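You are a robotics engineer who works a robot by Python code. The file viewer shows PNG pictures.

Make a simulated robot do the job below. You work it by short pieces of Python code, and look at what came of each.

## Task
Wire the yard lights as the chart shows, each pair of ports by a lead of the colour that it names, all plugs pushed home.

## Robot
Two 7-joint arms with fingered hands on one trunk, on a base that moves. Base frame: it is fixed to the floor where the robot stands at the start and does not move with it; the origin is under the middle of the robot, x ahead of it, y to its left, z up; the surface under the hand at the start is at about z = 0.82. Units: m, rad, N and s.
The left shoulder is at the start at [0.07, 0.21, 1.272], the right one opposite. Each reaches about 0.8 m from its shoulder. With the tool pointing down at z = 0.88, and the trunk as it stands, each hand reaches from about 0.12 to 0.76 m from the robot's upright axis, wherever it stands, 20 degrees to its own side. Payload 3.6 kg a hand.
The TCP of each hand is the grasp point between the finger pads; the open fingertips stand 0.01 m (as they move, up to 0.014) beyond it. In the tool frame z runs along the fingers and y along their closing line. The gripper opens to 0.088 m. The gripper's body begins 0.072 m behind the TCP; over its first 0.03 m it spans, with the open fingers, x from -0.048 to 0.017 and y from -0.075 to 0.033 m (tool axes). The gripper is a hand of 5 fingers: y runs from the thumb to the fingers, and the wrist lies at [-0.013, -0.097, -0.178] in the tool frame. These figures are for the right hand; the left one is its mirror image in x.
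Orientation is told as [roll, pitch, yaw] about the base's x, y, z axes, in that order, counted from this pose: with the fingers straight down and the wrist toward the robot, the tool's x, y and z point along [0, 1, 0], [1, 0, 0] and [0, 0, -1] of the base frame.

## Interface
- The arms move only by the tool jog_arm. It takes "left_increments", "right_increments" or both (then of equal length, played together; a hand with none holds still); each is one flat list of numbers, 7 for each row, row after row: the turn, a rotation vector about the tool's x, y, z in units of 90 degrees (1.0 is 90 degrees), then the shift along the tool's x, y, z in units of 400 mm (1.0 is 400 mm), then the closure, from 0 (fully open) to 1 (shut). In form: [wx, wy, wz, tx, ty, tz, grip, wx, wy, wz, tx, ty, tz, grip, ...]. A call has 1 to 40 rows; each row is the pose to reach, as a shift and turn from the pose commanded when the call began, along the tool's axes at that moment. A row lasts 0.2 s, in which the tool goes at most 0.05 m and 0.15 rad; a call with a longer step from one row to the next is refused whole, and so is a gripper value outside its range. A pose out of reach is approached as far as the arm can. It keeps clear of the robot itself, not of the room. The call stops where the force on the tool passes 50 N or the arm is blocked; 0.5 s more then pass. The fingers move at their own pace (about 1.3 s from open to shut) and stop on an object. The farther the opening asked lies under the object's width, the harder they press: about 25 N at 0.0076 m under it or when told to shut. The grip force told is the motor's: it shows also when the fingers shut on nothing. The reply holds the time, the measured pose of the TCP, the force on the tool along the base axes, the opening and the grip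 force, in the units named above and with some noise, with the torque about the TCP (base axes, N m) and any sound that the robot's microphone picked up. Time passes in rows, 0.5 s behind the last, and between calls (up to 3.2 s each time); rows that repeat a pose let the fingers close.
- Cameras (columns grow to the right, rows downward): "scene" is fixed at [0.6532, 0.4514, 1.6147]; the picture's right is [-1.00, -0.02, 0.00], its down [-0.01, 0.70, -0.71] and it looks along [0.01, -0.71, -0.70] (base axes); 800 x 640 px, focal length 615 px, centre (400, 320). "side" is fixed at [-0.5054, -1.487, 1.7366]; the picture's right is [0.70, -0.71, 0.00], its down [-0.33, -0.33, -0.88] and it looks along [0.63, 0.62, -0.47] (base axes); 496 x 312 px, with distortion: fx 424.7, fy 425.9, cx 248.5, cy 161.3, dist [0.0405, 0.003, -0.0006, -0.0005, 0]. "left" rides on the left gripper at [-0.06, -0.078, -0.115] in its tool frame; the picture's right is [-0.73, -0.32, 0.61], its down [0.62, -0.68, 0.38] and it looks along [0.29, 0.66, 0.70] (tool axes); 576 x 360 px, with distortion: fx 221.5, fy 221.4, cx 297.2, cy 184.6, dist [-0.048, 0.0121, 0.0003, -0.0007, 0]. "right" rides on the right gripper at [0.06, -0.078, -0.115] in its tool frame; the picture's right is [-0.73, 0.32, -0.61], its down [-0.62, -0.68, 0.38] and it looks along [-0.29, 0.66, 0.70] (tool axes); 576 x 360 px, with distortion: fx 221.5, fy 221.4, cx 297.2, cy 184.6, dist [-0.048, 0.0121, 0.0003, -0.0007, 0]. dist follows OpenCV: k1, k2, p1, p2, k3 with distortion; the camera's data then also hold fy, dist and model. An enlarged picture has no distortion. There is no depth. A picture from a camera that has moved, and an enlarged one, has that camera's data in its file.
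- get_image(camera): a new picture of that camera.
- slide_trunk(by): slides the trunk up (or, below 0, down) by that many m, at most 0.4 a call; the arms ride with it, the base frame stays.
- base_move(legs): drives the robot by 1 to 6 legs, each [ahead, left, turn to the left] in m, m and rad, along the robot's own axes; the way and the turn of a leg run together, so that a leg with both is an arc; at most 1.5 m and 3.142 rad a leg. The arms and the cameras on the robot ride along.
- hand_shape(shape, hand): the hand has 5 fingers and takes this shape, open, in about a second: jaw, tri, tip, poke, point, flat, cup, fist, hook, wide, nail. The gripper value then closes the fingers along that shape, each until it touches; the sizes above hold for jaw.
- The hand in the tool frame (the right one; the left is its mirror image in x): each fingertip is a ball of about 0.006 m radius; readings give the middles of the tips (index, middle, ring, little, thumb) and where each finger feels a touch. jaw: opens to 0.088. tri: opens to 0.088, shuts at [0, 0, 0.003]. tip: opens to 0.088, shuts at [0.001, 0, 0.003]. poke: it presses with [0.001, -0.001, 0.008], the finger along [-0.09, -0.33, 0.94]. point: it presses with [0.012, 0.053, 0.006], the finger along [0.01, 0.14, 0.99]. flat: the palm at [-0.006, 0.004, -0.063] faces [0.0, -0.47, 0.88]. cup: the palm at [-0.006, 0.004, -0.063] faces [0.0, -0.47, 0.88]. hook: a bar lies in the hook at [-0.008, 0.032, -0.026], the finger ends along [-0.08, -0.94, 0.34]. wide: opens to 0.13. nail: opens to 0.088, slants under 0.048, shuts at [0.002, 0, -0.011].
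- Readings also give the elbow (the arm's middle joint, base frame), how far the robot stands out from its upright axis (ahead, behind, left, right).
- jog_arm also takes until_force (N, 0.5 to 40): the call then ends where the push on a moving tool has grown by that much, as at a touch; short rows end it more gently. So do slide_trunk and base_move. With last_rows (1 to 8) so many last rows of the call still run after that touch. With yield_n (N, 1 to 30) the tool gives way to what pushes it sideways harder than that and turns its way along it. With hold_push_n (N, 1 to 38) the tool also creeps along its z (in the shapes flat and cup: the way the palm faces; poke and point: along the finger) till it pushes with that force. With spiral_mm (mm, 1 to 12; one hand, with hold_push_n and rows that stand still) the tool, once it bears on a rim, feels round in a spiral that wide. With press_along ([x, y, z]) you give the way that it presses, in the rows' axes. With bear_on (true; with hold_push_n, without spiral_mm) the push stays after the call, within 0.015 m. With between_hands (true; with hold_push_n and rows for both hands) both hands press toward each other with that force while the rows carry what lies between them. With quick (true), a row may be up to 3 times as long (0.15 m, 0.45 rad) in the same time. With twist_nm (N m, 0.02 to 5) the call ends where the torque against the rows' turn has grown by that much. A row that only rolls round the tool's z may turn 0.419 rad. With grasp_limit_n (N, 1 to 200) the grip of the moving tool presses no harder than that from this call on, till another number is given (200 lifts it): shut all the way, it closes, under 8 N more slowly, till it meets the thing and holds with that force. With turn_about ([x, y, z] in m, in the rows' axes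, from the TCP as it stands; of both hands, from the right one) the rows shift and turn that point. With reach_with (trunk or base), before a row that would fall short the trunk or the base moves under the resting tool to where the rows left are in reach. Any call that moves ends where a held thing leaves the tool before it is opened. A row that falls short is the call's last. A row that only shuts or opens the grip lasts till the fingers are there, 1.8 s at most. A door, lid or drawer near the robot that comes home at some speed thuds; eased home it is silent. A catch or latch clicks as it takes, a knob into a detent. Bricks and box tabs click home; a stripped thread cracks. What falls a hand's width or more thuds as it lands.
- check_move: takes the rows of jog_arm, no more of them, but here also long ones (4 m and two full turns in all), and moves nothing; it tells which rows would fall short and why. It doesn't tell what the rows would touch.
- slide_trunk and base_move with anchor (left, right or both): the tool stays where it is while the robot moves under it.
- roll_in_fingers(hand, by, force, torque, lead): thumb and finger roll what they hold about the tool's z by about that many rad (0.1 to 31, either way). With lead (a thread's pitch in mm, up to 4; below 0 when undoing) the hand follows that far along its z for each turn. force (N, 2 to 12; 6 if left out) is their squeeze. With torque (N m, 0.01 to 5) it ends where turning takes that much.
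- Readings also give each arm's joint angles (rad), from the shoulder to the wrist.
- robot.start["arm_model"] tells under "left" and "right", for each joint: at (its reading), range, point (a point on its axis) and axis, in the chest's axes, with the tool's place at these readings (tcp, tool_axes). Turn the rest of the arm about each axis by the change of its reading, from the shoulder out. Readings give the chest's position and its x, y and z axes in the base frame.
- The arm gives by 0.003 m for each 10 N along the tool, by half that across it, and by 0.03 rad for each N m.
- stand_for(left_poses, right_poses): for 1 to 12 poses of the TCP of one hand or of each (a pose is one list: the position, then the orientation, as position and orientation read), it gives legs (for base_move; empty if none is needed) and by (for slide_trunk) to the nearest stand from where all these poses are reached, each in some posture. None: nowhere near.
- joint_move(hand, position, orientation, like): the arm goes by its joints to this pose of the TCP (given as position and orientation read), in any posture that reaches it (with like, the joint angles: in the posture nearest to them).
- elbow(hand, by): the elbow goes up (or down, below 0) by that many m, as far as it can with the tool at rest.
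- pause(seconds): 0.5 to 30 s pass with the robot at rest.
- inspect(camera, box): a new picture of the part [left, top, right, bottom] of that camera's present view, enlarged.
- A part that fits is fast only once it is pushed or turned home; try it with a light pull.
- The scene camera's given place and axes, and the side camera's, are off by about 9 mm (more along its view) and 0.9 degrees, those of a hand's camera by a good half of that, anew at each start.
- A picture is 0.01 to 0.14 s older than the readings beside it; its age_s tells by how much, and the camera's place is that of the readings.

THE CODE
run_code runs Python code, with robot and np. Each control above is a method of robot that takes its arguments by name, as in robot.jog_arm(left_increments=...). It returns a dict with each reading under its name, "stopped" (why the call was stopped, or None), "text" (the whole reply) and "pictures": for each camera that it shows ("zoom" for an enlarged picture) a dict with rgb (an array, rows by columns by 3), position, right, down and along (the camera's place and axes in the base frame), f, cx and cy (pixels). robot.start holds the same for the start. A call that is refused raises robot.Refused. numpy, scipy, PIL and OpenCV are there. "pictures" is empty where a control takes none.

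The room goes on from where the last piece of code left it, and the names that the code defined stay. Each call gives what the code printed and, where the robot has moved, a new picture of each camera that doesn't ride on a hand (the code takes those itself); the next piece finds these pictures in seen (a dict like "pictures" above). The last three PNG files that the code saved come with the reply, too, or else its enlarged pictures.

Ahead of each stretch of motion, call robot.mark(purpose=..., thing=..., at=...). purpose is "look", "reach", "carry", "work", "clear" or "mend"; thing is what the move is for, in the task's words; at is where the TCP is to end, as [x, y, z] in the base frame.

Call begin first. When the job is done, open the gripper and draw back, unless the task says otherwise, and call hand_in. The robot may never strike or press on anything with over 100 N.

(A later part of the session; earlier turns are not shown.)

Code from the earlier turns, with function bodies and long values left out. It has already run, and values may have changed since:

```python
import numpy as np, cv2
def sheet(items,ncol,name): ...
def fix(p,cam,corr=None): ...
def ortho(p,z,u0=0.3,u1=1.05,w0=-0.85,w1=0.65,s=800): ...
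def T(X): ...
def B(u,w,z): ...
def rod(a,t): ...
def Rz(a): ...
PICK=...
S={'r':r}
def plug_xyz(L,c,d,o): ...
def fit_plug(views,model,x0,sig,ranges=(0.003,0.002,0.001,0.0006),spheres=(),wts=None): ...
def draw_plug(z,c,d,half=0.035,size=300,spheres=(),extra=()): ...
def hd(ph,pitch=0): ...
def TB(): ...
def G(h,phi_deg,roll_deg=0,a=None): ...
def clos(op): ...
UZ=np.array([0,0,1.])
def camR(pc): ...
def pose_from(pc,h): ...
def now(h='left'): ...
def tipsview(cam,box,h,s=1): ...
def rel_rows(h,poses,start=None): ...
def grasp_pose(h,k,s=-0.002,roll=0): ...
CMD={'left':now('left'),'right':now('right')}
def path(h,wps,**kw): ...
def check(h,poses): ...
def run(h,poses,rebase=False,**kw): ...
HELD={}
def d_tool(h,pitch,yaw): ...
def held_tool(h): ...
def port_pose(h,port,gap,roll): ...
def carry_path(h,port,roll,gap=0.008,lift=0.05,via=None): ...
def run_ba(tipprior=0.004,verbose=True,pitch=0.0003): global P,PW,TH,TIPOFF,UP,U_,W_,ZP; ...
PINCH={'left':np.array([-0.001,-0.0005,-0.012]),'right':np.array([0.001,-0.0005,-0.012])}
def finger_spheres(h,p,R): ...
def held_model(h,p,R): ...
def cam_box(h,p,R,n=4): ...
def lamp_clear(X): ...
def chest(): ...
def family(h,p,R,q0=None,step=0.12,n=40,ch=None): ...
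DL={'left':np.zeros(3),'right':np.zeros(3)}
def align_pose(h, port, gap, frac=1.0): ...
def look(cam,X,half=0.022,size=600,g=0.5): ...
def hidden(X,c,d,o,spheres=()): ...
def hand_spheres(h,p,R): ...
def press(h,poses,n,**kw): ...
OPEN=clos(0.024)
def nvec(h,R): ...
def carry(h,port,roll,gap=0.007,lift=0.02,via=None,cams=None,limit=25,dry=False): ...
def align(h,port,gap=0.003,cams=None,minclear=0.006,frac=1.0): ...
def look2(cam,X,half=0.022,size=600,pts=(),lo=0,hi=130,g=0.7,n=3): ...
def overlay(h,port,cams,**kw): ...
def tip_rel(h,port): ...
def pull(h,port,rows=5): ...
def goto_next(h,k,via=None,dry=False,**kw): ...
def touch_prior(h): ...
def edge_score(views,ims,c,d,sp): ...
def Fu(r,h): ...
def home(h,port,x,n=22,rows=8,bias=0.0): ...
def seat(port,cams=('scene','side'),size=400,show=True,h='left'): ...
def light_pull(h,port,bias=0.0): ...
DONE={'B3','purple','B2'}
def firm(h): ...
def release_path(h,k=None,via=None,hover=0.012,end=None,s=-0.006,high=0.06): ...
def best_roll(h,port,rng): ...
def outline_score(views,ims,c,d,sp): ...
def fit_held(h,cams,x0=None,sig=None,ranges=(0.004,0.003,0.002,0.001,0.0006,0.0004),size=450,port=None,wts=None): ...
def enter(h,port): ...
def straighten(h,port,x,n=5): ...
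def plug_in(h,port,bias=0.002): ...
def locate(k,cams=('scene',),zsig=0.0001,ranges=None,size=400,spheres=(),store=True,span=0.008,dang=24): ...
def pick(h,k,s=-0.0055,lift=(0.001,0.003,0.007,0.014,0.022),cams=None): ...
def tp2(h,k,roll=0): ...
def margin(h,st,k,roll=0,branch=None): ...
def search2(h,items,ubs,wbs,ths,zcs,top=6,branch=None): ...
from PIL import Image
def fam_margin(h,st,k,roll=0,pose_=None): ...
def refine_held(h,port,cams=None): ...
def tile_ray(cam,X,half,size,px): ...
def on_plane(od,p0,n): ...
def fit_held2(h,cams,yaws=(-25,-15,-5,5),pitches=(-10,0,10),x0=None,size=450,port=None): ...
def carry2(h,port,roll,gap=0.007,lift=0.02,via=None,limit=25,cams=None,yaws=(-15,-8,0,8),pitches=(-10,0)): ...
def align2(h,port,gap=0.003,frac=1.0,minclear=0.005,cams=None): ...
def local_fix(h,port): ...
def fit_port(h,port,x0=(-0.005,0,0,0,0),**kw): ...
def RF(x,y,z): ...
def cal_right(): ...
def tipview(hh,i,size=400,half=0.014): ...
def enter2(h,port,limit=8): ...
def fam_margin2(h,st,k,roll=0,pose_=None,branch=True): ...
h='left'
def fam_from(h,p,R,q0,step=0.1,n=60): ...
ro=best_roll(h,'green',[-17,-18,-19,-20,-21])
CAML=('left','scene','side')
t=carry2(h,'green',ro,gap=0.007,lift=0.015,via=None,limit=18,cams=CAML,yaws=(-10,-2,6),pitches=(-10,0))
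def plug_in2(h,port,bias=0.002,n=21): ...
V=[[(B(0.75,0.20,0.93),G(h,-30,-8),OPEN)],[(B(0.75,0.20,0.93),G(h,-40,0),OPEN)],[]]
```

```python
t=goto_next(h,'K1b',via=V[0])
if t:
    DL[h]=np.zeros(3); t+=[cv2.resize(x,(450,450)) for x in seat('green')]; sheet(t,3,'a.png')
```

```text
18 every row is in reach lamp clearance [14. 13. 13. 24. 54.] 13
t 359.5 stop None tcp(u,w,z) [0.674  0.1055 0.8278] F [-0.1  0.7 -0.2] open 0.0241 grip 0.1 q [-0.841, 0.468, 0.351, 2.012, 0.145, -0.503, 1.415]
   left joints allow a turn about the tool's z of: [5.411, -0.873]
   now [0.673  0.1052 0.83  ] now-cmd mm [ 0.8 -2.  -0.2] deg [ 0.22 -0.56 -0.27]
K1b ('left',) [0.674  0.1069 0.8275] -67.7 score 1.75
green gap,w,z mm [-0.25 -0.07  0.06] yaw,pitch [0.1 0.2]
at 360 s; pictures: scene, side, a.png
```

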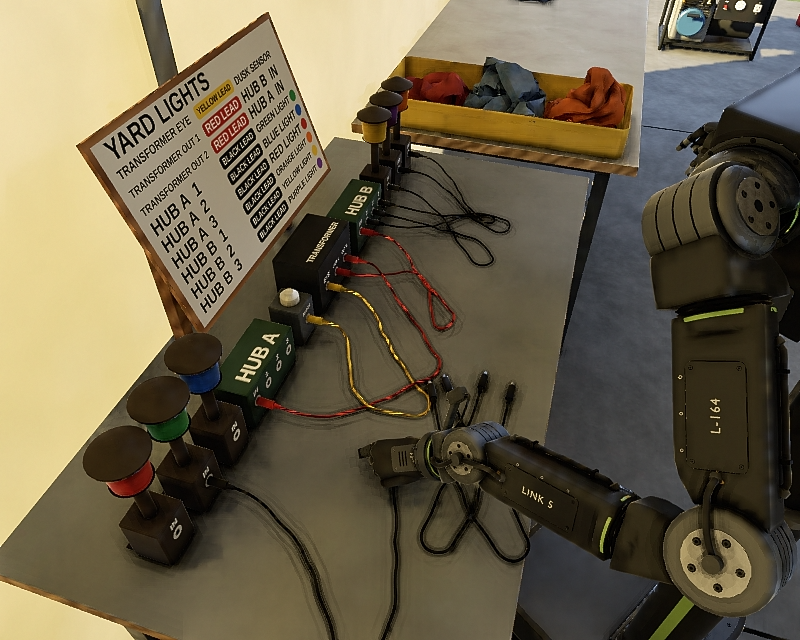

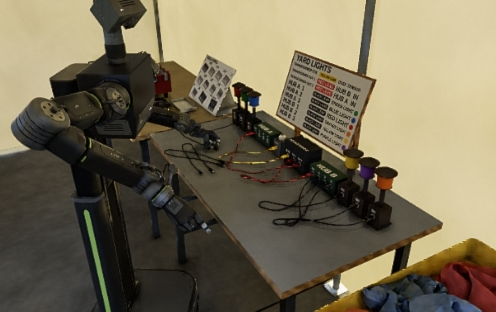

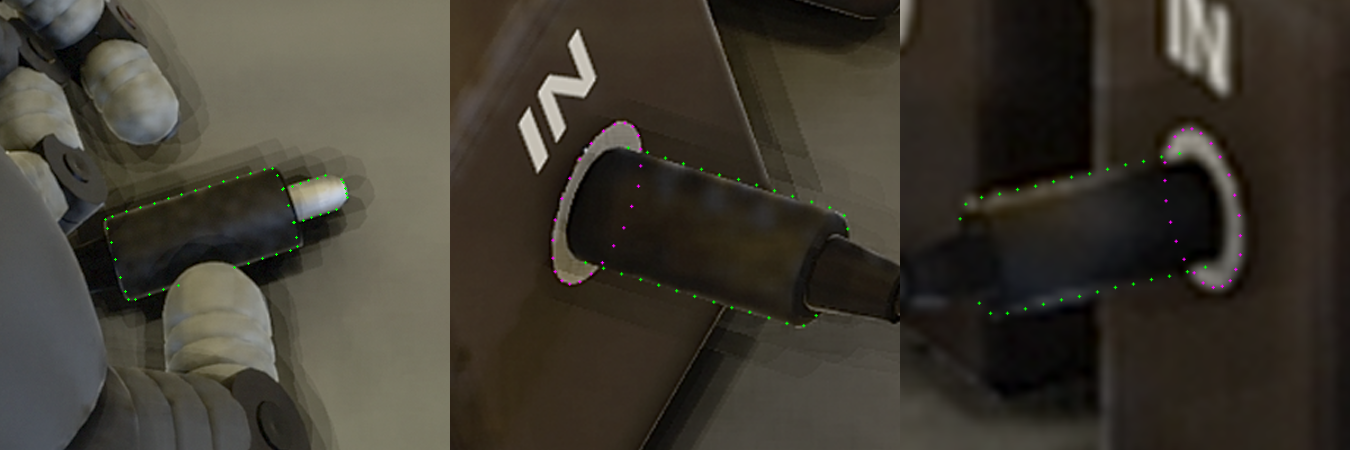

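```python
t=pick(h,'K1b',s=-0.0055)
if t:
    sheet(t,2,'a.png'); firm(h); HELD[h][3]=np.radians(-3); HELD[h][4]=np.radians(-1)
    for ro in (5,2,0):
      for via in ([(B(0.75,0.07,0.885),G(h,-30,0))],[(B(0.75,0.07,0.885),G(h,-40,10))],[(B(0.78,0.07,0.885),G(h,-50,0))]): print(ro,end=' '); carry(h,'A1',ro,via=via,dry=True,gap=0.007)
```

```text
t 361.6 stop stopped in row 8 (left hand): the force on the tool changed by as much as was asked; the commanded pose now lies on the row's line, as far along as the tool got tcp(u,w,z) [0.6744 0.1063 0.8176] F [0.1 0.7 0.2] open 0.0241 grip 0.1 q [-0.838, 0.511, 0.325, 1.955, 0.173, -0.436, 1.395]
   left_touch: [-, [0.0093, -0.0005, -0.0204], -, -, [0.0023, -0.0201, -0.0053]] | left joints allow a turn about the tool's z of: [5.411, -1.047] | stopped in row 8 (left hand): the force on the tool changed by as much as was asked; the commanded pose now lies on the row's line, as far along as the tool got
   now [0.6731 0.1061 0.8179] now-cmd mm [-0.8 -2.2  3.7] deg [ 0.16 -0.45 -0.29]
touch height -0.3
t 363.0 stop None tcp(u,w,z) [0.6739 0.1072 0.8162] F [-0.3 -0.2  1.2] open 0.0091 grip 5.9 q [-0.841, 0.511, 0.325, 1.951, 0.175, -0.431, 1.395]
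   left_mean force: [-0.38, 0.15, 1.98] | left_touch: [[-0.0031, 0.0039, -0.0103], -, -, -, [-0.001, -0.0113, -0.0104]] | right_mean force: [-0.19, -0.04, 0.11] | left joints allow a turn about the tool's z of: [5.411, -1.047]
   now [0.6721 0.1075 0.8178] now-cmd mm [-0.9  1.4  1.1] deg [0.14 0.06 0.03]
t 364.6 stop None tcp(u,w,z) [0.6756 0.1057 0.8389] F [ 1.  -1.  -0.6] open 0.0072 grip 3.2 q [-0.878, 0.532, 0.363, 2.023, 0.202, -0.48, 1.401]
   left_touch: [[-0.0032, 0.0039, -0.0106], -, -, -, [-0.0028, -0.0099, -0.0118]] | left joints allow a turn about the tool's z of: [5.411, -1.92]
   now [0.6733 0.1083 0.8378] now-cmd mm [ 0.2  2.2 -1. ] deg [ 0.08  0.06 -0.05]
touch prior [-3.   1.6 -4.1]
held s,y,n mm [ 4.1 -2.2  2. ] pitch,yaw [1.7 3.4] tip [0.6816 0.086  0.8484] dir [ 0.429 -0.903 -0.03 ]
5 15 every row is in reach lamp clearance 159
5 15 every row is in reach lamp clearance 159
5 16 every row is in reach lamp clearance 159
2 15 every row is in reach lamp clearance 152
2 15 every row is in reach lamp clearance 152
2 16 every row is in reach lamp clearance 152
0 15 every row is in reach lamp clearance 147
0 15 every row is in reach lamp clearance 147
0 16 every row is in reach lamp clearance 147
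at 365 s; pictures: scene, side, a.png
```

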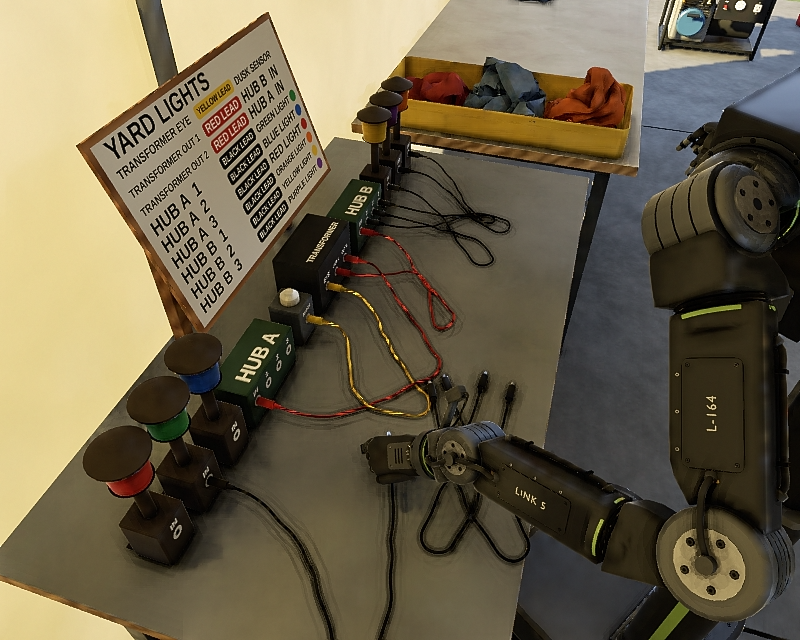

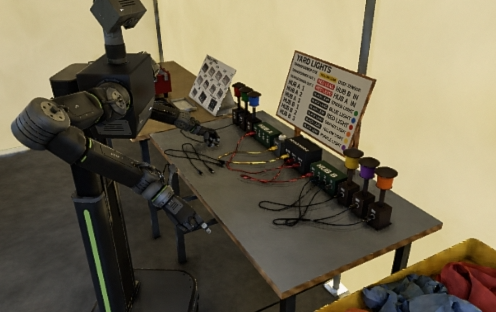

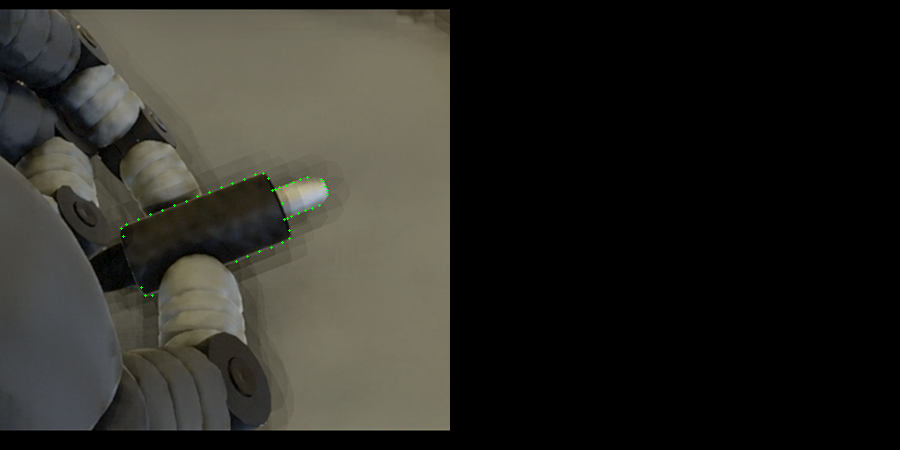

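```python
via=[(B(0.75,0.07,0.885),G(h,-30,2))]
t=carry2(h,'A1',7,gap=0.007,lift=0.015,via=via,limit=18,cams=CAML,yaws=(-10,-2,6),pitches=(-10,0))
if t: sheet(t+[cv2.resize(x,(450,450)) for x in overlay(h,'A1',CAML,size=500)],3,'a.png')
```

```text
15 every row is in reach lamp clearance 164
t 368.1 stop None tcp(u,w,z) [0.8597 0.0671 0.8533] F [ 0.7 -0.4 -0.2] open 0.0051 grip 8.3 q [0.312, -0.005, 0.44, 1.375, -0.993, -1.332, 1.946]
   left_touch: [[-0.0032, 0.0037, -0.01], -, -, -, [-0.0032, -0.0077, -0.0113]] | left joints allow a turn about the tool's z of: [2.618, -3.491]
   now [0.8585 0.0688 0.8531] now-cmd mm [ 0.4  2.  -1.7] deg [0.12 0.07 0.2 ]
[-0.0033, 0.0078, -0.0095] [-0.0017, -0.013, -0.0124]
rings {'AIN': 16, 'A1': 48, 'A2': 48} DL mm [ 0.5 -0.8  1.2] res 0.18
[(4.72, -7.0, -2.0), (4.72, -7.0, -2.0), (4.7, -7.0, -2.0), (4.67, -7.0, -2.0), (4.67, -7.0, -2.0)]
held [ 4.6 -2.   1.8] [-7.1 -1.6] tip [-6.3  1.5  0.8] dir [ 0.998 -0.016  0.068]
at 368 s; pictures: scene, side, a.png
```

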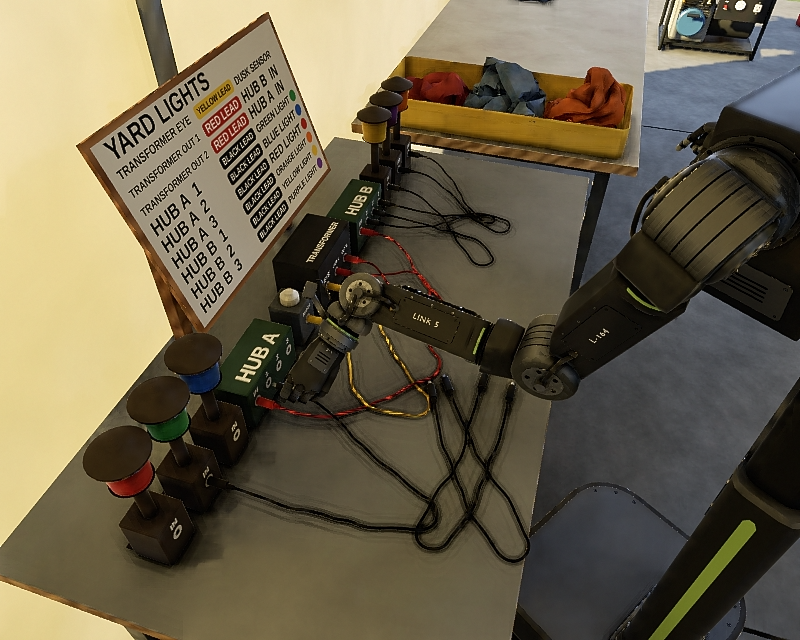

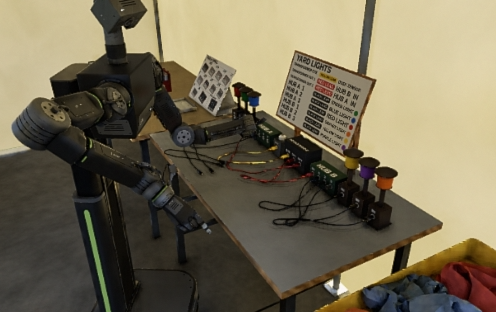

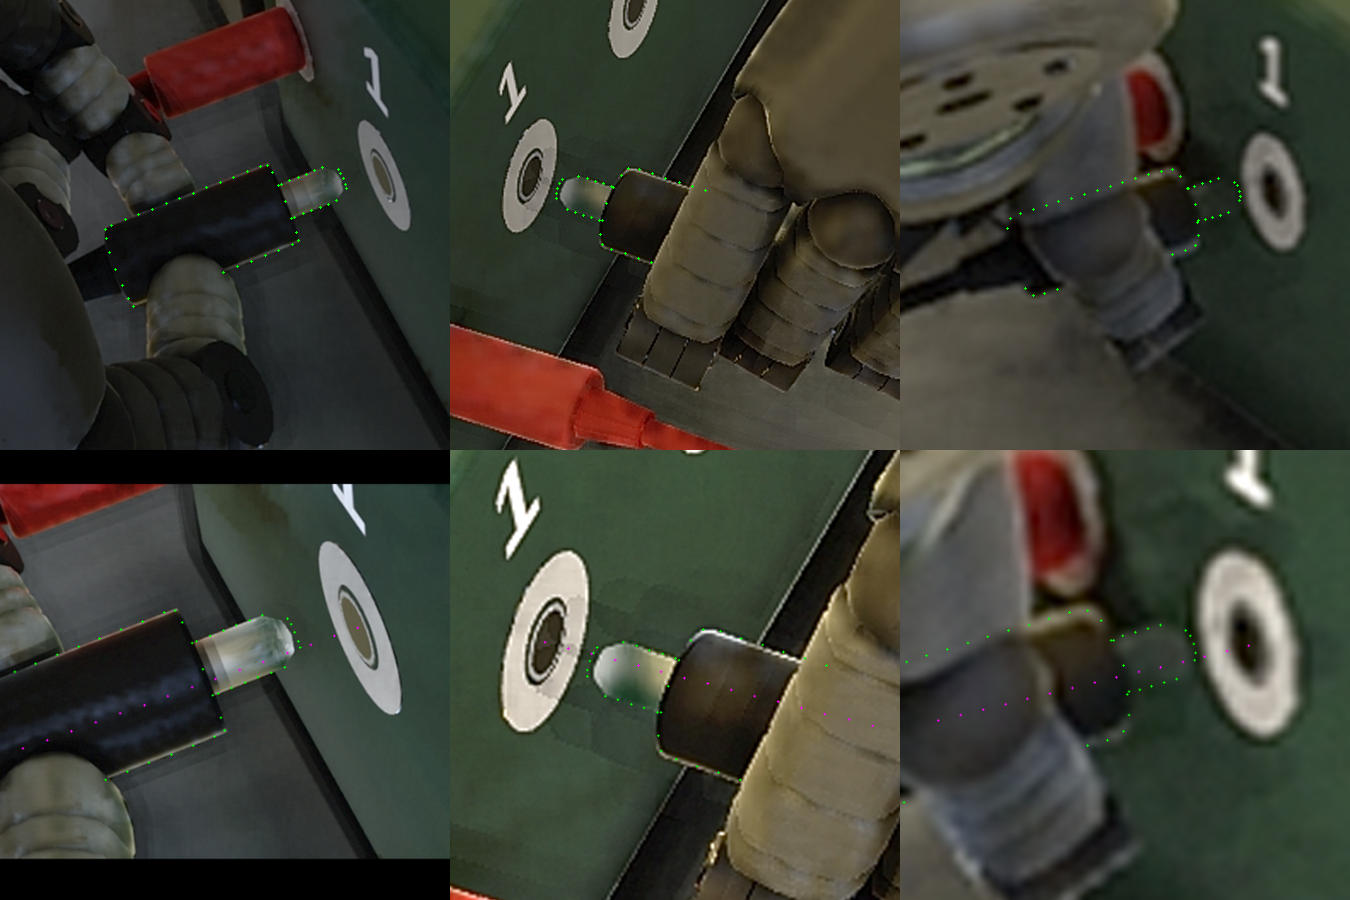

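```python
plug_in2(h,'A1')
pic=robot.get_image(camera='scene')['pictures']['scene']
Image.fromarray(ortho(fix(pic,'scene'),0.826,0.42,0.92,-0.30,0.42,1700)).save('b.png')
```

```text
t 370.1 stop stopped in row 7 (left hand): the force on the tool changed by as much as was asked; the commanded pose now lies on the row's line, as far along as the tool got tcp(u,w,z) [0.87   0.0656 0.8528] F [ 0.4  0.  -0.1] open 0.0056 grip 19.0 q [0.346, 0.01, 0.44, 1.325, -0.995, -1.323, 1.958]
   left_touch: [[-0.0027, 0.0055, -0.0105], -, -, -, [-0.0029, -0.0076, -0.011]] | left joints allow a turn about the tool's z of: [2.618, -3.316] | stopped in row 7 (left hand): the force on the tool changed by as much as was asked; the commanded pose now lies on the row's line, as far along as the tool got
   now [0.8688 0.0669 0.854 ] now-cmd mm [-4.8  1.8 -2.2] deg [0.12 0.05 0.25]
rings {'AIN': 16, 'A1': 21, 'A2': 48} DL mm [ 0.6 -0.3  0.4] res 0.13
scan -6.5 gap,w,z mm [-6.36  0.31 -0.  ] yaw,pitch [-1.4  1.8] body centre rel mm [-19.8   0.8  -0.6]
t 372.1 stop None tcp(u,w,z) [0.8781 0.064  0.8535] F [-13.5   2.1  -0.3] open 0.0061 grip 24.9 q [0.386, 0.028, 0.438, 1.257, -1.002, -1.314, 1.979]
   left_mean force: [-10.19, 4.85, -0.84] | left_touch: [[-0.0027, 0.0051, -0.0102], -, -, -, [-0.0022, -0.0064, -0.0112]] | right_mean force: [-0.12, -0.14, -0.19] | left joints allow a turn about the tool's z of: [2.618, -2.443] | heard: snap
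   now [0.8784 0.0648 0.854 ] now-cmd mm [ 9.6  0.6 -0.3] deg [-0.06  0.1   0.04]
rings {'AIN': 17, 'A1': 17, 'A2': 48} DL mm [ 0.1 -0.4  1. ] res 0.11
scan 0.0 gap,w,z mm [-0.35 -0.17 -0.  ] yaw,pitch [-4.3  4.4] body centre rel mm [-13.8   0.8  -1.1]
t 373.2 stop None tcp(u,w,z) [0.8771 0.0654 0.8547] F [-4.7  0.   1.1] open 0.0056 grip 24.8 q [0.375, 0.023, 0.44, 1.276, -1.002, -1.316, 1.972]
   left_touch: [[-0.003, 0.0048, -0.0112], -, -, -, [-0.0033, -0.0076, -0.011]] | left joints allow a turn about the tool's z of: [2.618, -3.142]
   now [0.8764 0.065  0.8551] now-cmd mm [ 4.4 -0.4  1.2] deg [ 0.07  0.   -0.13]
t 374.4 stop None tcp(u,w,z) [0.8756 0.0648 0.8524] F [1.3 0.9 1.1] open 0.0057 grip 18.6 q [0.368, 0.017, 0.44, 1.29, -1.0, -1.319, 1.967]
   left_touch: [[-0.0034, 0.0048, -0.0103], -, -, -, [-0.0036, -0.0085, -0.0118]] | left joints allow a turn about the tool's z of: [2.618, -3.316]
   now [0.8757 0.0641 0.8542] now-cmd mm [ 2.2 -1.  -0.9] deg [-0.06  0.01  0.1 ]
rings {'AIN': 17, 'A1': 17, 'A2': 48} DL mm [0.  0.1 0.4] res 0.09
scan 0.0 gap,w,z mm [-0.42 -0.22  0.08] yaw,pitch [-1.1  4.6] body centre rel mm [-13.9   0.1  -1. ]
OK
at 374 s; pictures: scene, side, a.png, b.png
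```

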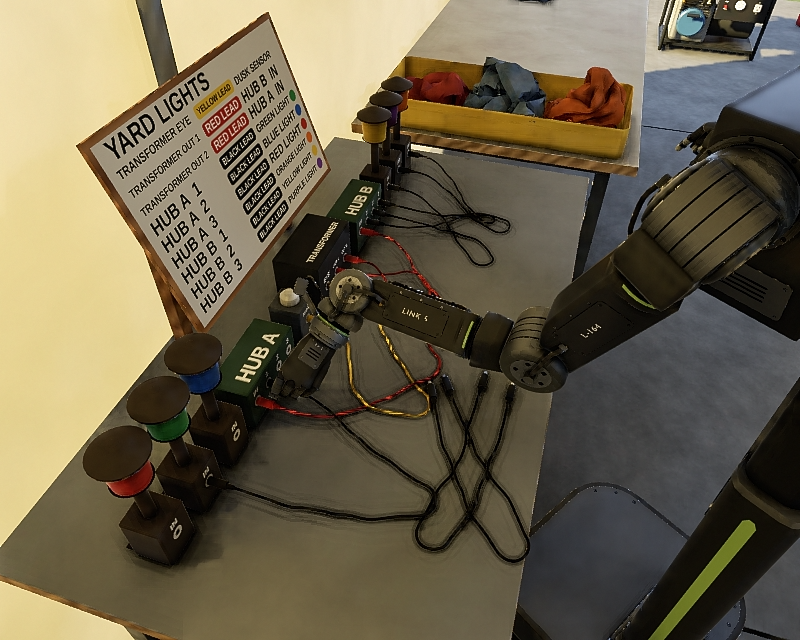

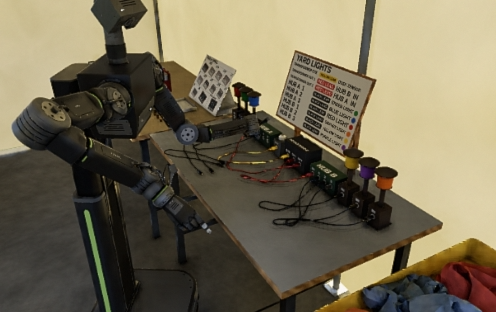

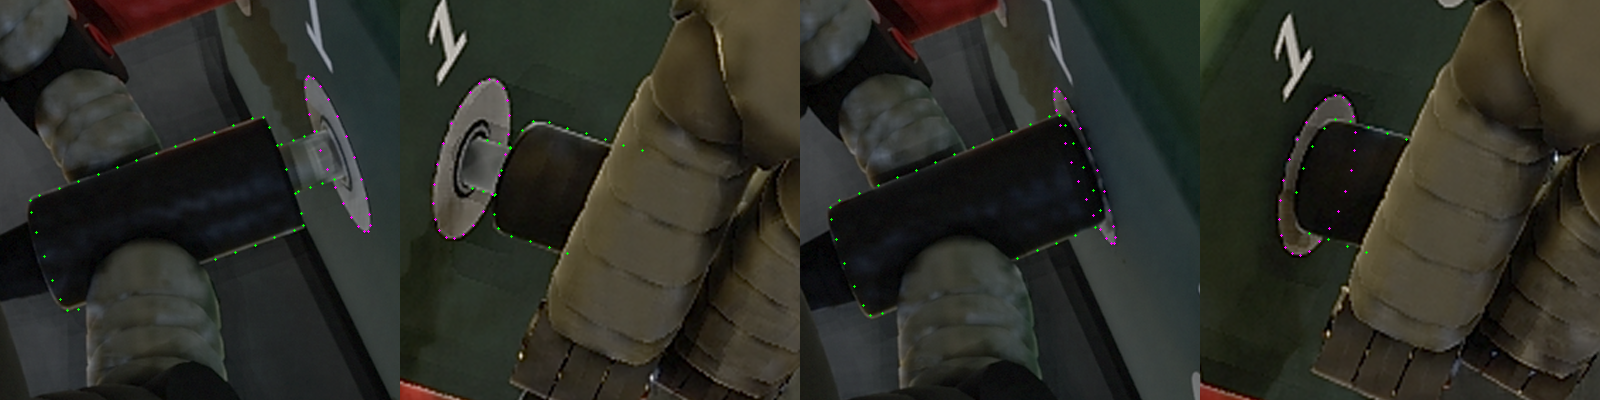

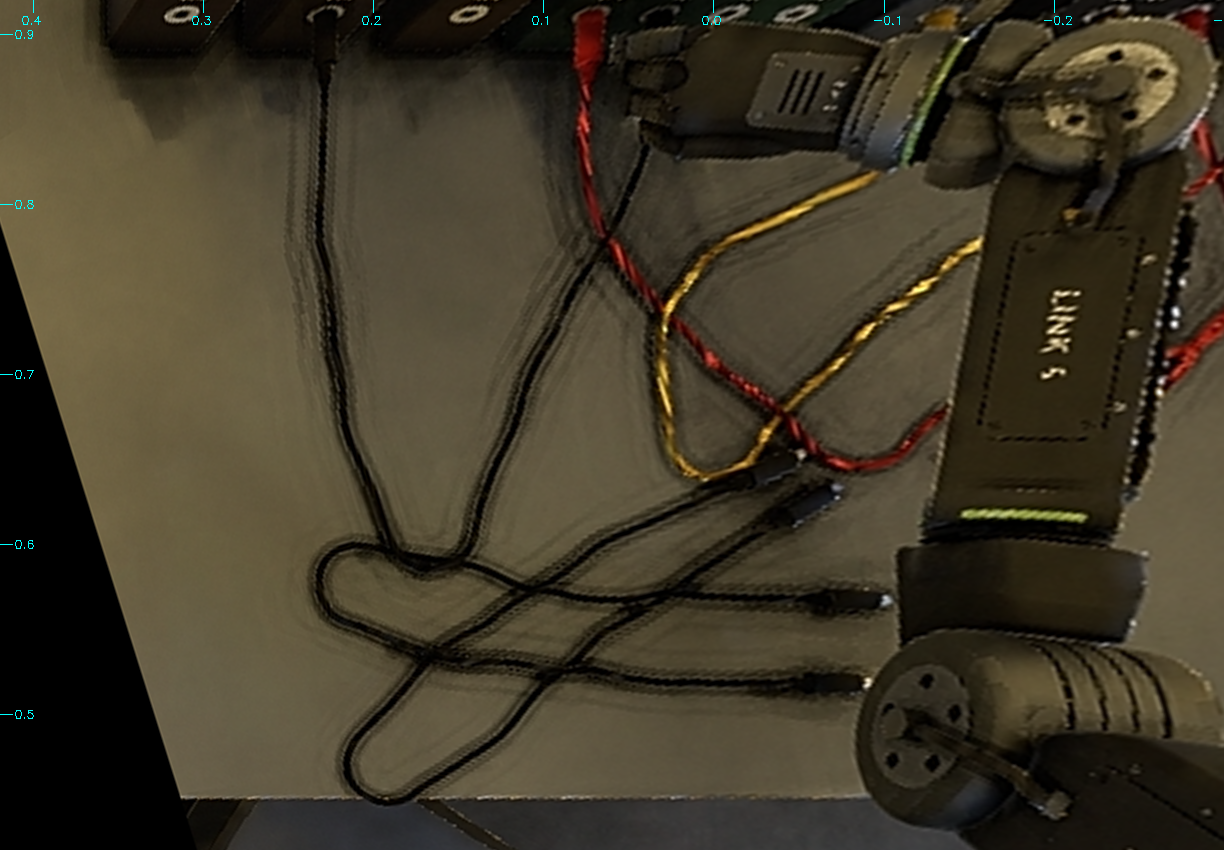

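```python
t=[look2('scene',B(u,w,0.826),half=0.02,size=380,hi=110) for u,w in ((0.574,0.108),(0.572,0.027),(0.533,0.165),(0.526,0.088))]+[look2('scene',B(0.592,0.168,0.826),half=0.04,size=380,hi=110)]
t+=[look2('side',B(u,w,0.826),half=0.03,size=380,hi=130) for u,w in ((0.574,0.108),(0.572,0.027),(0.533,0.165),(0.526,0.088))]+[look2('side',B(0.592,0.168,0.826),half=0.05,size=380,hi=130)]
sheet(t,5,'a.png')
locate('K2b',('scene','side'),dang=0,span=0.0); locate('K2a',('scene','side'),dang=0,span=0.0)
O18=1-0.018/0.088; OPEN24=OPEN
u,w,ph,_=PICK['K2b']; nb=np.cross(UZ,hd(np.radians(ph))); X=T(B(u,w,0)-0.004*nb); PICK['K2r']=(X[0],X[1],ph,0.8275)
OPEN=O18
V=[[(B(0.74,0.03,0.925),G(h,-25,3),O18)],[(B(0.74,0.03,0.925),G(h,-40,0),O18)],[]]
for via in V: goto_next(h,'K2r',via=via,dry=True,hover=0.015)
OPEN=OPEN24
```

```text
K2b ('scene', 'side') [ 0.6219 -0.0516  0.8279] -59.7 score 3.51
K2a ('scene', 'side') [ 0.6429 -0.0298  0.8275] -64.3 score 4.09
17 every row is in reach lamp clearance [168. 167. 167. 172. 182.] 167
18 every row is in reach lamp clearance [168. 167. 167. 172. 181.] 167
17 every row is in reach lamp clearance [168. 167. 167. 172. 184.] 167
at 374 s; pictures: scene, side, a.png
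```

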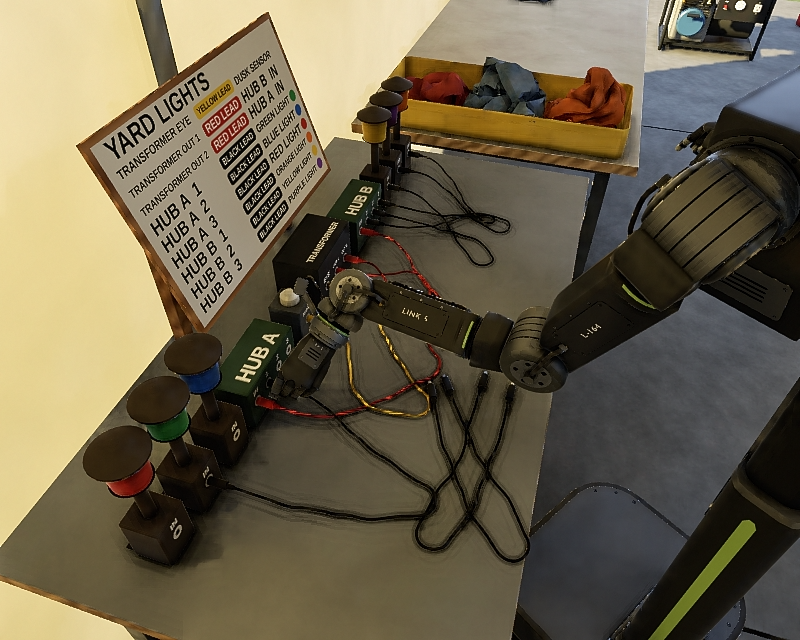

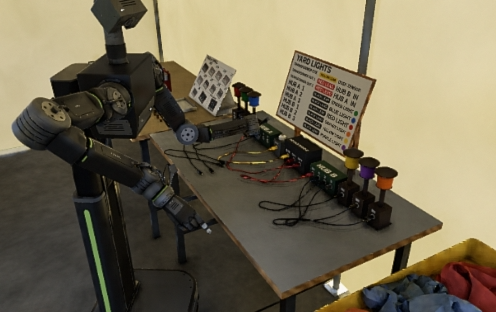

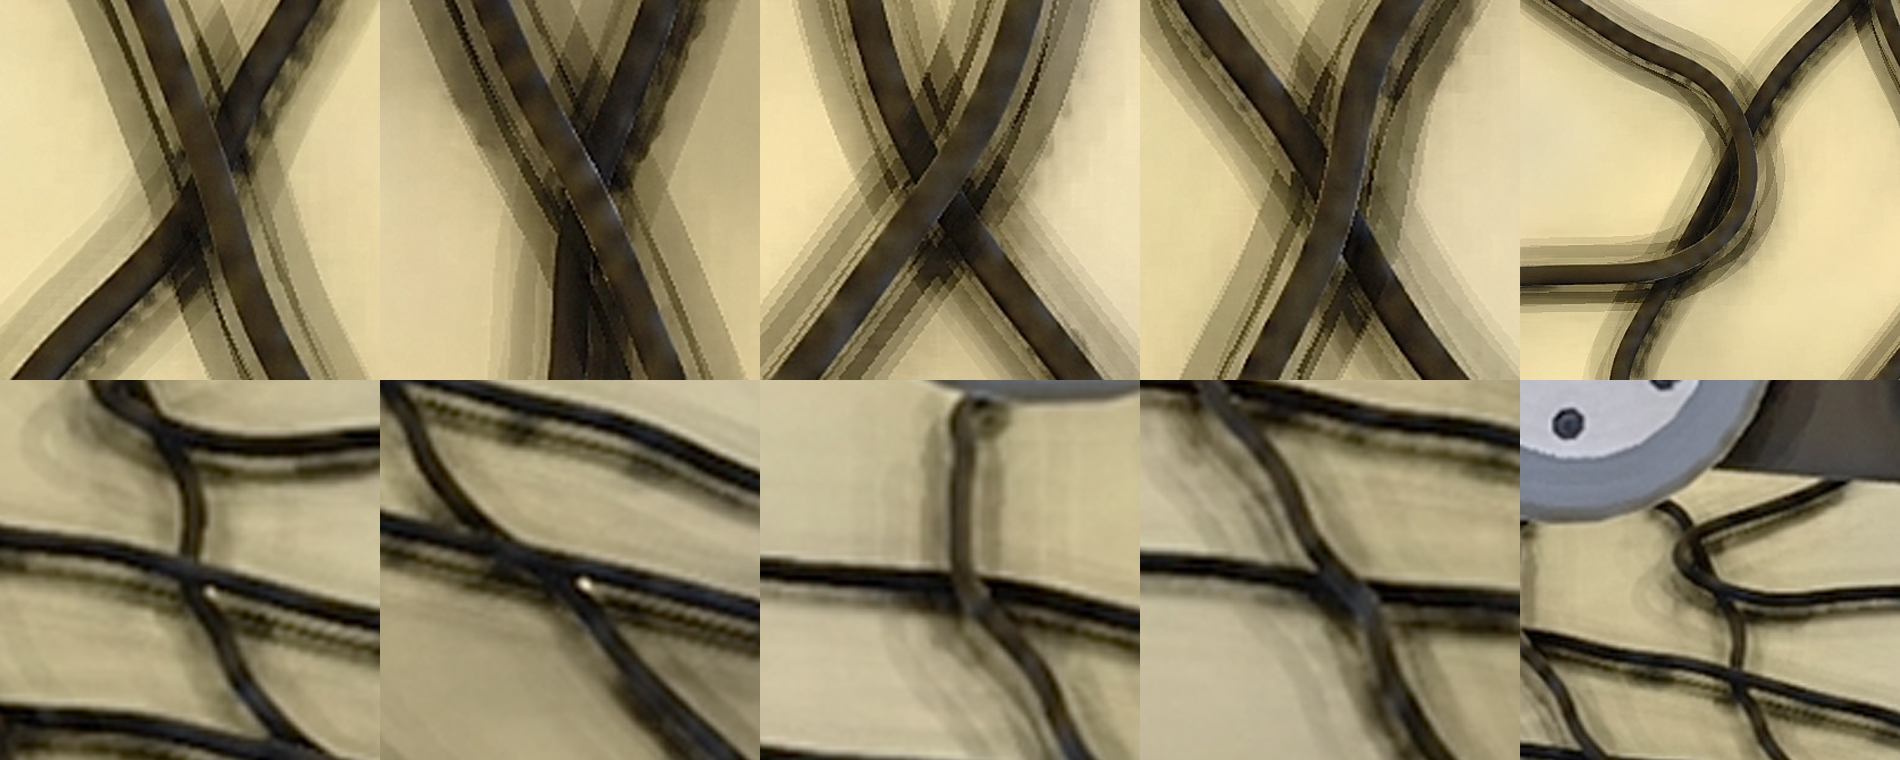

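```python
OPEN=O18
ps=release_path(h,'K2r',via=V[0],hover=0.016,s=-0.0055); OPEN=OPEN24
c=check(h,ps); print(c[:120])
if c=='every row is in reach':
    robot.mark(purpose='reach',thing='plug of the black lead',at=list(ps[-1][0]))
    r=run(h,ps); DL[h]=np.zeros(3); pn,Rn=now(h); print(r[h+'_fingertips'])
    t=locate('K2b',(h,),size=450,spheres=finger_spheres(h,pn,Rn),dang=0,span=0.004)
    t+=[look2('side',pn+Rn@PINCH[h],half=0.05,size=450,hi=160)]+[cv2.resize(x,(450,450)) for x in seat('A1')]
    sheet(t,4,'a.png')
    u,w,ph,_=PICK['K2b']; cb=B(u,w,0.8275); db=hd(np.radians(ph)); nb=np.cross(UZ,db); ft=np.array(r[h+'_fingertips'])
    for i in (0,4): X=pn+Rn@ft[i]-cb; print(i,'s',round(X@db,4),'n',round(X@nb,4),'z',round(X[2],4))
```

```text
every row is in reach
t 379.7 stop None tcp(u,w,z) [ 0.6177 -0.0535  0.834 ] F [ 0.5 -0.6  0.3] open 0.0176 grip 0.1 q [-0.644, 0.227, -0.082, 2.19, -0.485, -0.901, 1.719]
   left joints allow a turn about the tool's z of: [5.585, -0.698]
   now [ 0.6167 -0.0516  0.8357] now-cmd mm [-2.2  2.   1.5] deg [-0.27  0.   -0.21]
[[-0.0011, 0.0149, -0.0097], [0.0068, -0.003, -0.0401], [0.0206, -0.0055, -0.0469], [0.0302, -0.0066, -0.0502], [-0.002, -0.0164, -0.0123]]
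K2b ('left',) [ 0.622  -0.0507  0.8275] -57.7 score 1.74
A1 gap,w,z mm [-0.57 -0.12  0.21] yaw,pitch [0.2 1.1]
0 s -0.0059 n 0.0101 z 0.0169
4 s -0.0078 n -0.0211 z 0.0197
at 380 s; pictures: scene, side, a.png
```

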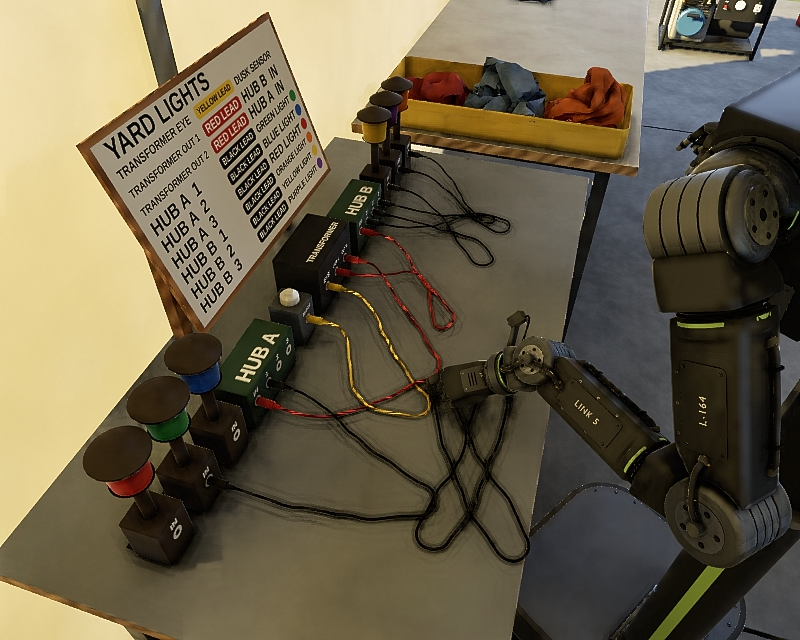

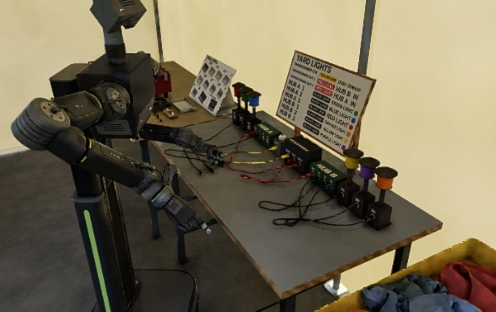

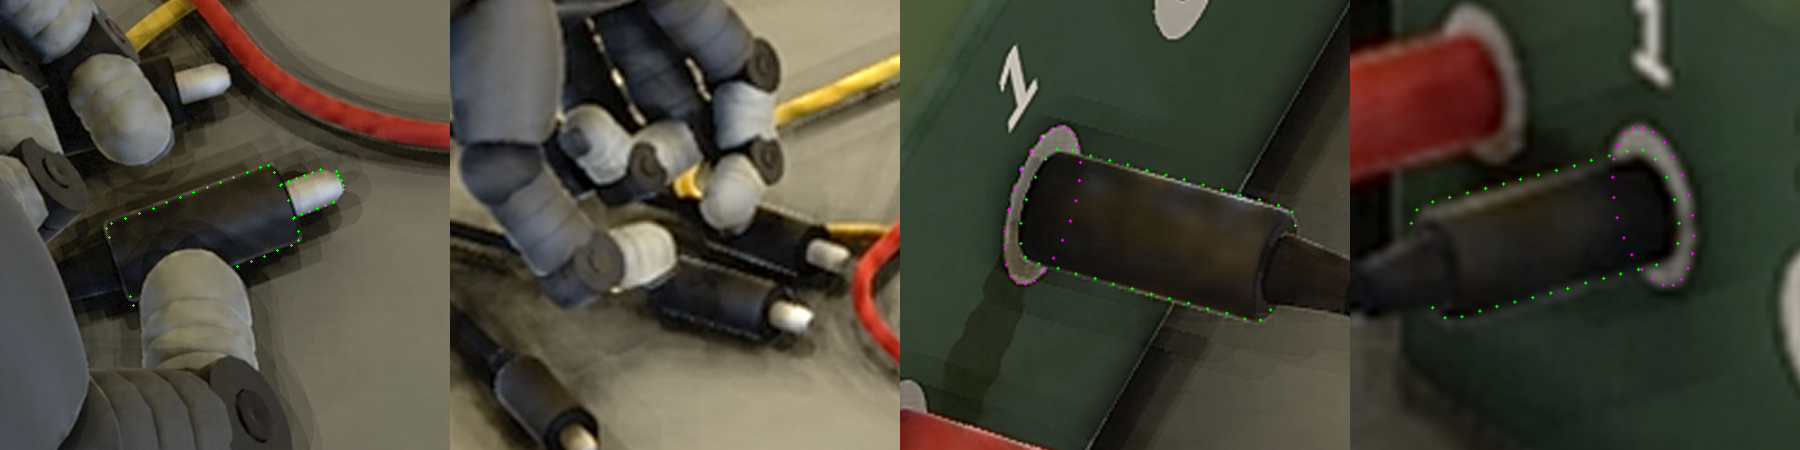

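```python
pc,Rc=CMD[h]; z0=0.0169; Rg=Rz(np.radians(-2))@Rc
keys=[(0.001,0.012),(0.0014,0.0078),(-0.0012,0.0062),(-0.004,0.0048),(-0.006,0.0032),(-0.007,0.0015),(-0.007,0.0),(-0.007,-0.0015),(-0.007,-0.003)]
ps=[(pc+dn*nb+0.0015*db*min(1,(i+1)/2)+(z-z0)*UZ,Rc if i<1 else Rg,O18) for i,(dn,z) in enumerate(keys)]
c=check(h,ps); print(c[:100])
if c=='every row is in reach':
    robot.mark(purpose='reach',thing='plug of the black lead',at=list(ps[6][0]))
    r=run(h,ps,until_force=2.5); pn,Rn=now(h); ft=np.array(r[h+'_fingertips'])
    X=T(cb-0.005*nb); PICK['K2b']=(X[0],X[1],PICK['K2b'][2]-3,0.8275)
    t=locate('K2b',(h,),size=450,spheres=finger_spheres(h,pn,Rn),dang=12,span=0.004)+[look2('side',pn+Rn@PINCH[h],half=0.05,size=450,hi=160)]; sheet(t,2,'a.png')
    u,w,ph,_=PICK['K2b']; cb=B(u,w,0.8275); db=hd(np.radians(ph)); nb=np.cross(UZ,db)
    for i in (0,4): X=pn+Rn@ft[i]-cb; print(i,'s',round(X@db,4),'n',round(X@nb,4),'z',round(X[2],4))
    print('pinch z',(pn+Rn@PINCH[h])[2])
```

```text
every row is in reach
t 381.1 stop stopped in row 4 (left hand): the force on the tool changed by as much as was asked; the commanded pose now lies on the row's line, as far along as the tool got tcp(u,w,z) [ 0.6206 -0.0535  0.8242] F [-0.7 -1.2  1.5] open 0.0178 grip 0.2 q [-0.637, 0.239, -0.08, 2.152, -0.476, -0.86, 1.716]
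   left_touch: [[0.0015, 0.03, -0.0126], -, -, -, -] | left joints allow a turn about the tool's z of: [5.585, -0.698] | stopped in row 4 (left hand): the force on the tool changed by as much as was asked; the commanded pose now lies on the row's line, as far along as the tool got
   now [ 0.6199 -0.0525  0.827 ] now-cmd mm [ 6.   6.1 12.7] deg [-0.13 -0.25  0.27]
K2b ('left',) [ 0.6237 -0.0511  0.8275] -59.6 score 1.84
0 s -0.0045 n 0.011 z 0.0085
4 s -0.0062 n -0.0203 z 0.0111
pinch z 0.8378423811210359
at 382 s; pictures: scene, side, a.png
```

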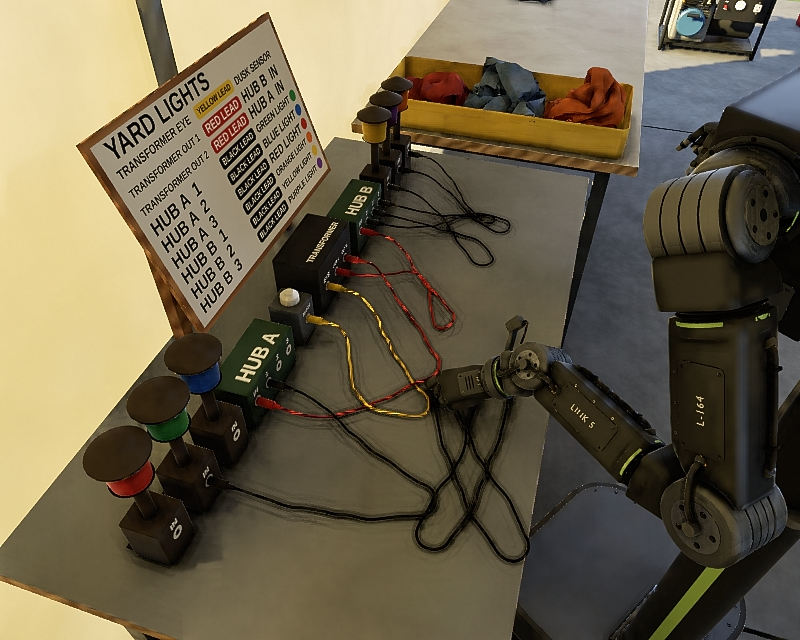

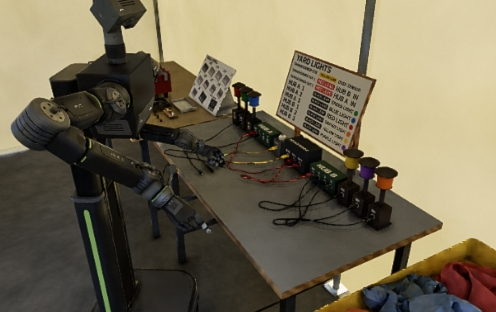

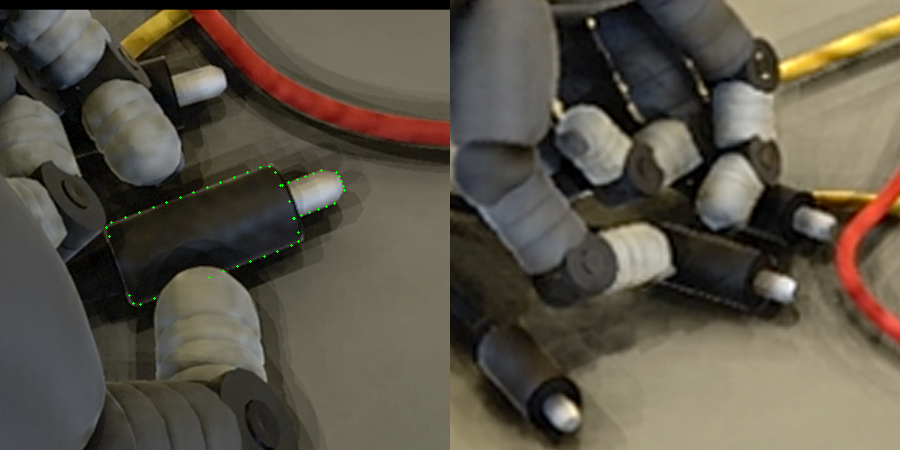

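```python
pc,Rc=CMD[h]; ti=np.array([-0.0015,0.0149,-0.0100]); X0=pc+Rc@ti; z0=0.0085; dh=Rc@d_tool(h,0,0)
keys=[(-0.0015,0.0080,6),(-0.003,0.0066,11),(-0.0055,0.0058,11),(-0.008,0.005,8),(-0.0098,0.0038,4),(-0.0105,0.002,0),(-0.0105,0.0005,0),(-0.0105,-0.001,0),(-0.0105,-0.0025,0),(-0.0105,-0.004,0)]
ps=[]
for dn,z,ro in keys:
    R=rod(dh,np.radians(ro))@Rc; ps.append((X0+dn*nb+(z-z0)*UZ-R@ti,R,O18))
print([round((p+R@[-0.002,-0.0164,-0.0123])[2],4) for p,R,_ in ps])
c=check(h,ps); print(c[:100])
if c=='every row is in reach':
    r=run(h,ps,until_force=3.0); pn,Rn=now(h); ft=np.array(r[h+'_fingertips'])
    X=T(cb-0.007*nb); PICK['K2b']=(X[0],X[1],PICK['K2b'][2]-3,0.8275)
    t=locate('K2b',(h,),size=450,spheres=finger_spheres(h,pn,Rn),dang=12,span=0.008)+[look2('side',pn+Rn@PINCH[h],half=0.05,size=450,hi=160)]; sheet(t,2,'a.png')
    u,w,ph,_=PICK['K2b']; cb=B(u,w,0.8275); db=hd(np.radians(ph)); nb=np.cross(UZ,db)
    for i in (0,4): X=pn+Rn@ft[i]-cb; print(i,'s',round(X@db,4),'n',round(X@nb,4),'z',round(X[2],4))
    print('pinch z',(pn+Rn@PINCH[h])[2],'hand heading',np.degrees(np.arctan2(*T(Rn@d_tool(h,0,0))[[1,0]])))
```

```text
[np.float64(0.8346), np.float64(0.8305), np.float64(0.8297), np.float64(0.8305), np.float64(0.8315), np.float64(0.8319), np.float64(0.8304), np.float64(0.8289), np.float64(0.8274), np.float64(0.8259)]
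every row is in reach
t 384.2 stop stopped in row 10 (left hand): the force on the tool changed by as much as was asked; the commanded pose now lies on the row's line, as far along as the tool got tcp(u,w,z) [ 0.6109 -0.0583  0.8166] F [-0.3  1.2  1.8] open 0.0184 grip 0.0 q [-0.639, 0.278, -0.141, 2.133, -0.538, -0.874, 1.808]
   left_touch: [-, [0.01, 0.0024, -0.02], -, -, -] | left joints allow a turn about the tool's z of: [5.76, -0.698] | stopped in row 10 (left hand): the force on the tool changed by as much as was asked; the commanded pose now lies on the row's line, as far along as the tool got
   now [ 0.6101 -0.0586  0.8176] now-cmd mm [-0.7 -0.8  3. ] deg [ 0.32  0.09 -0.26]
K2b ('left',) [ 0.6151 -0.057   0.8275] -55.4 score 2.03
0 s -0.0043 n 0.0102 z -0.0011
4 s -0.0083 n -0.0208 z 0.0014
pinch z 0.8281825746545922 hand heading -61.669296328864085
at 384 s; pictures: scene, side, a.png
```

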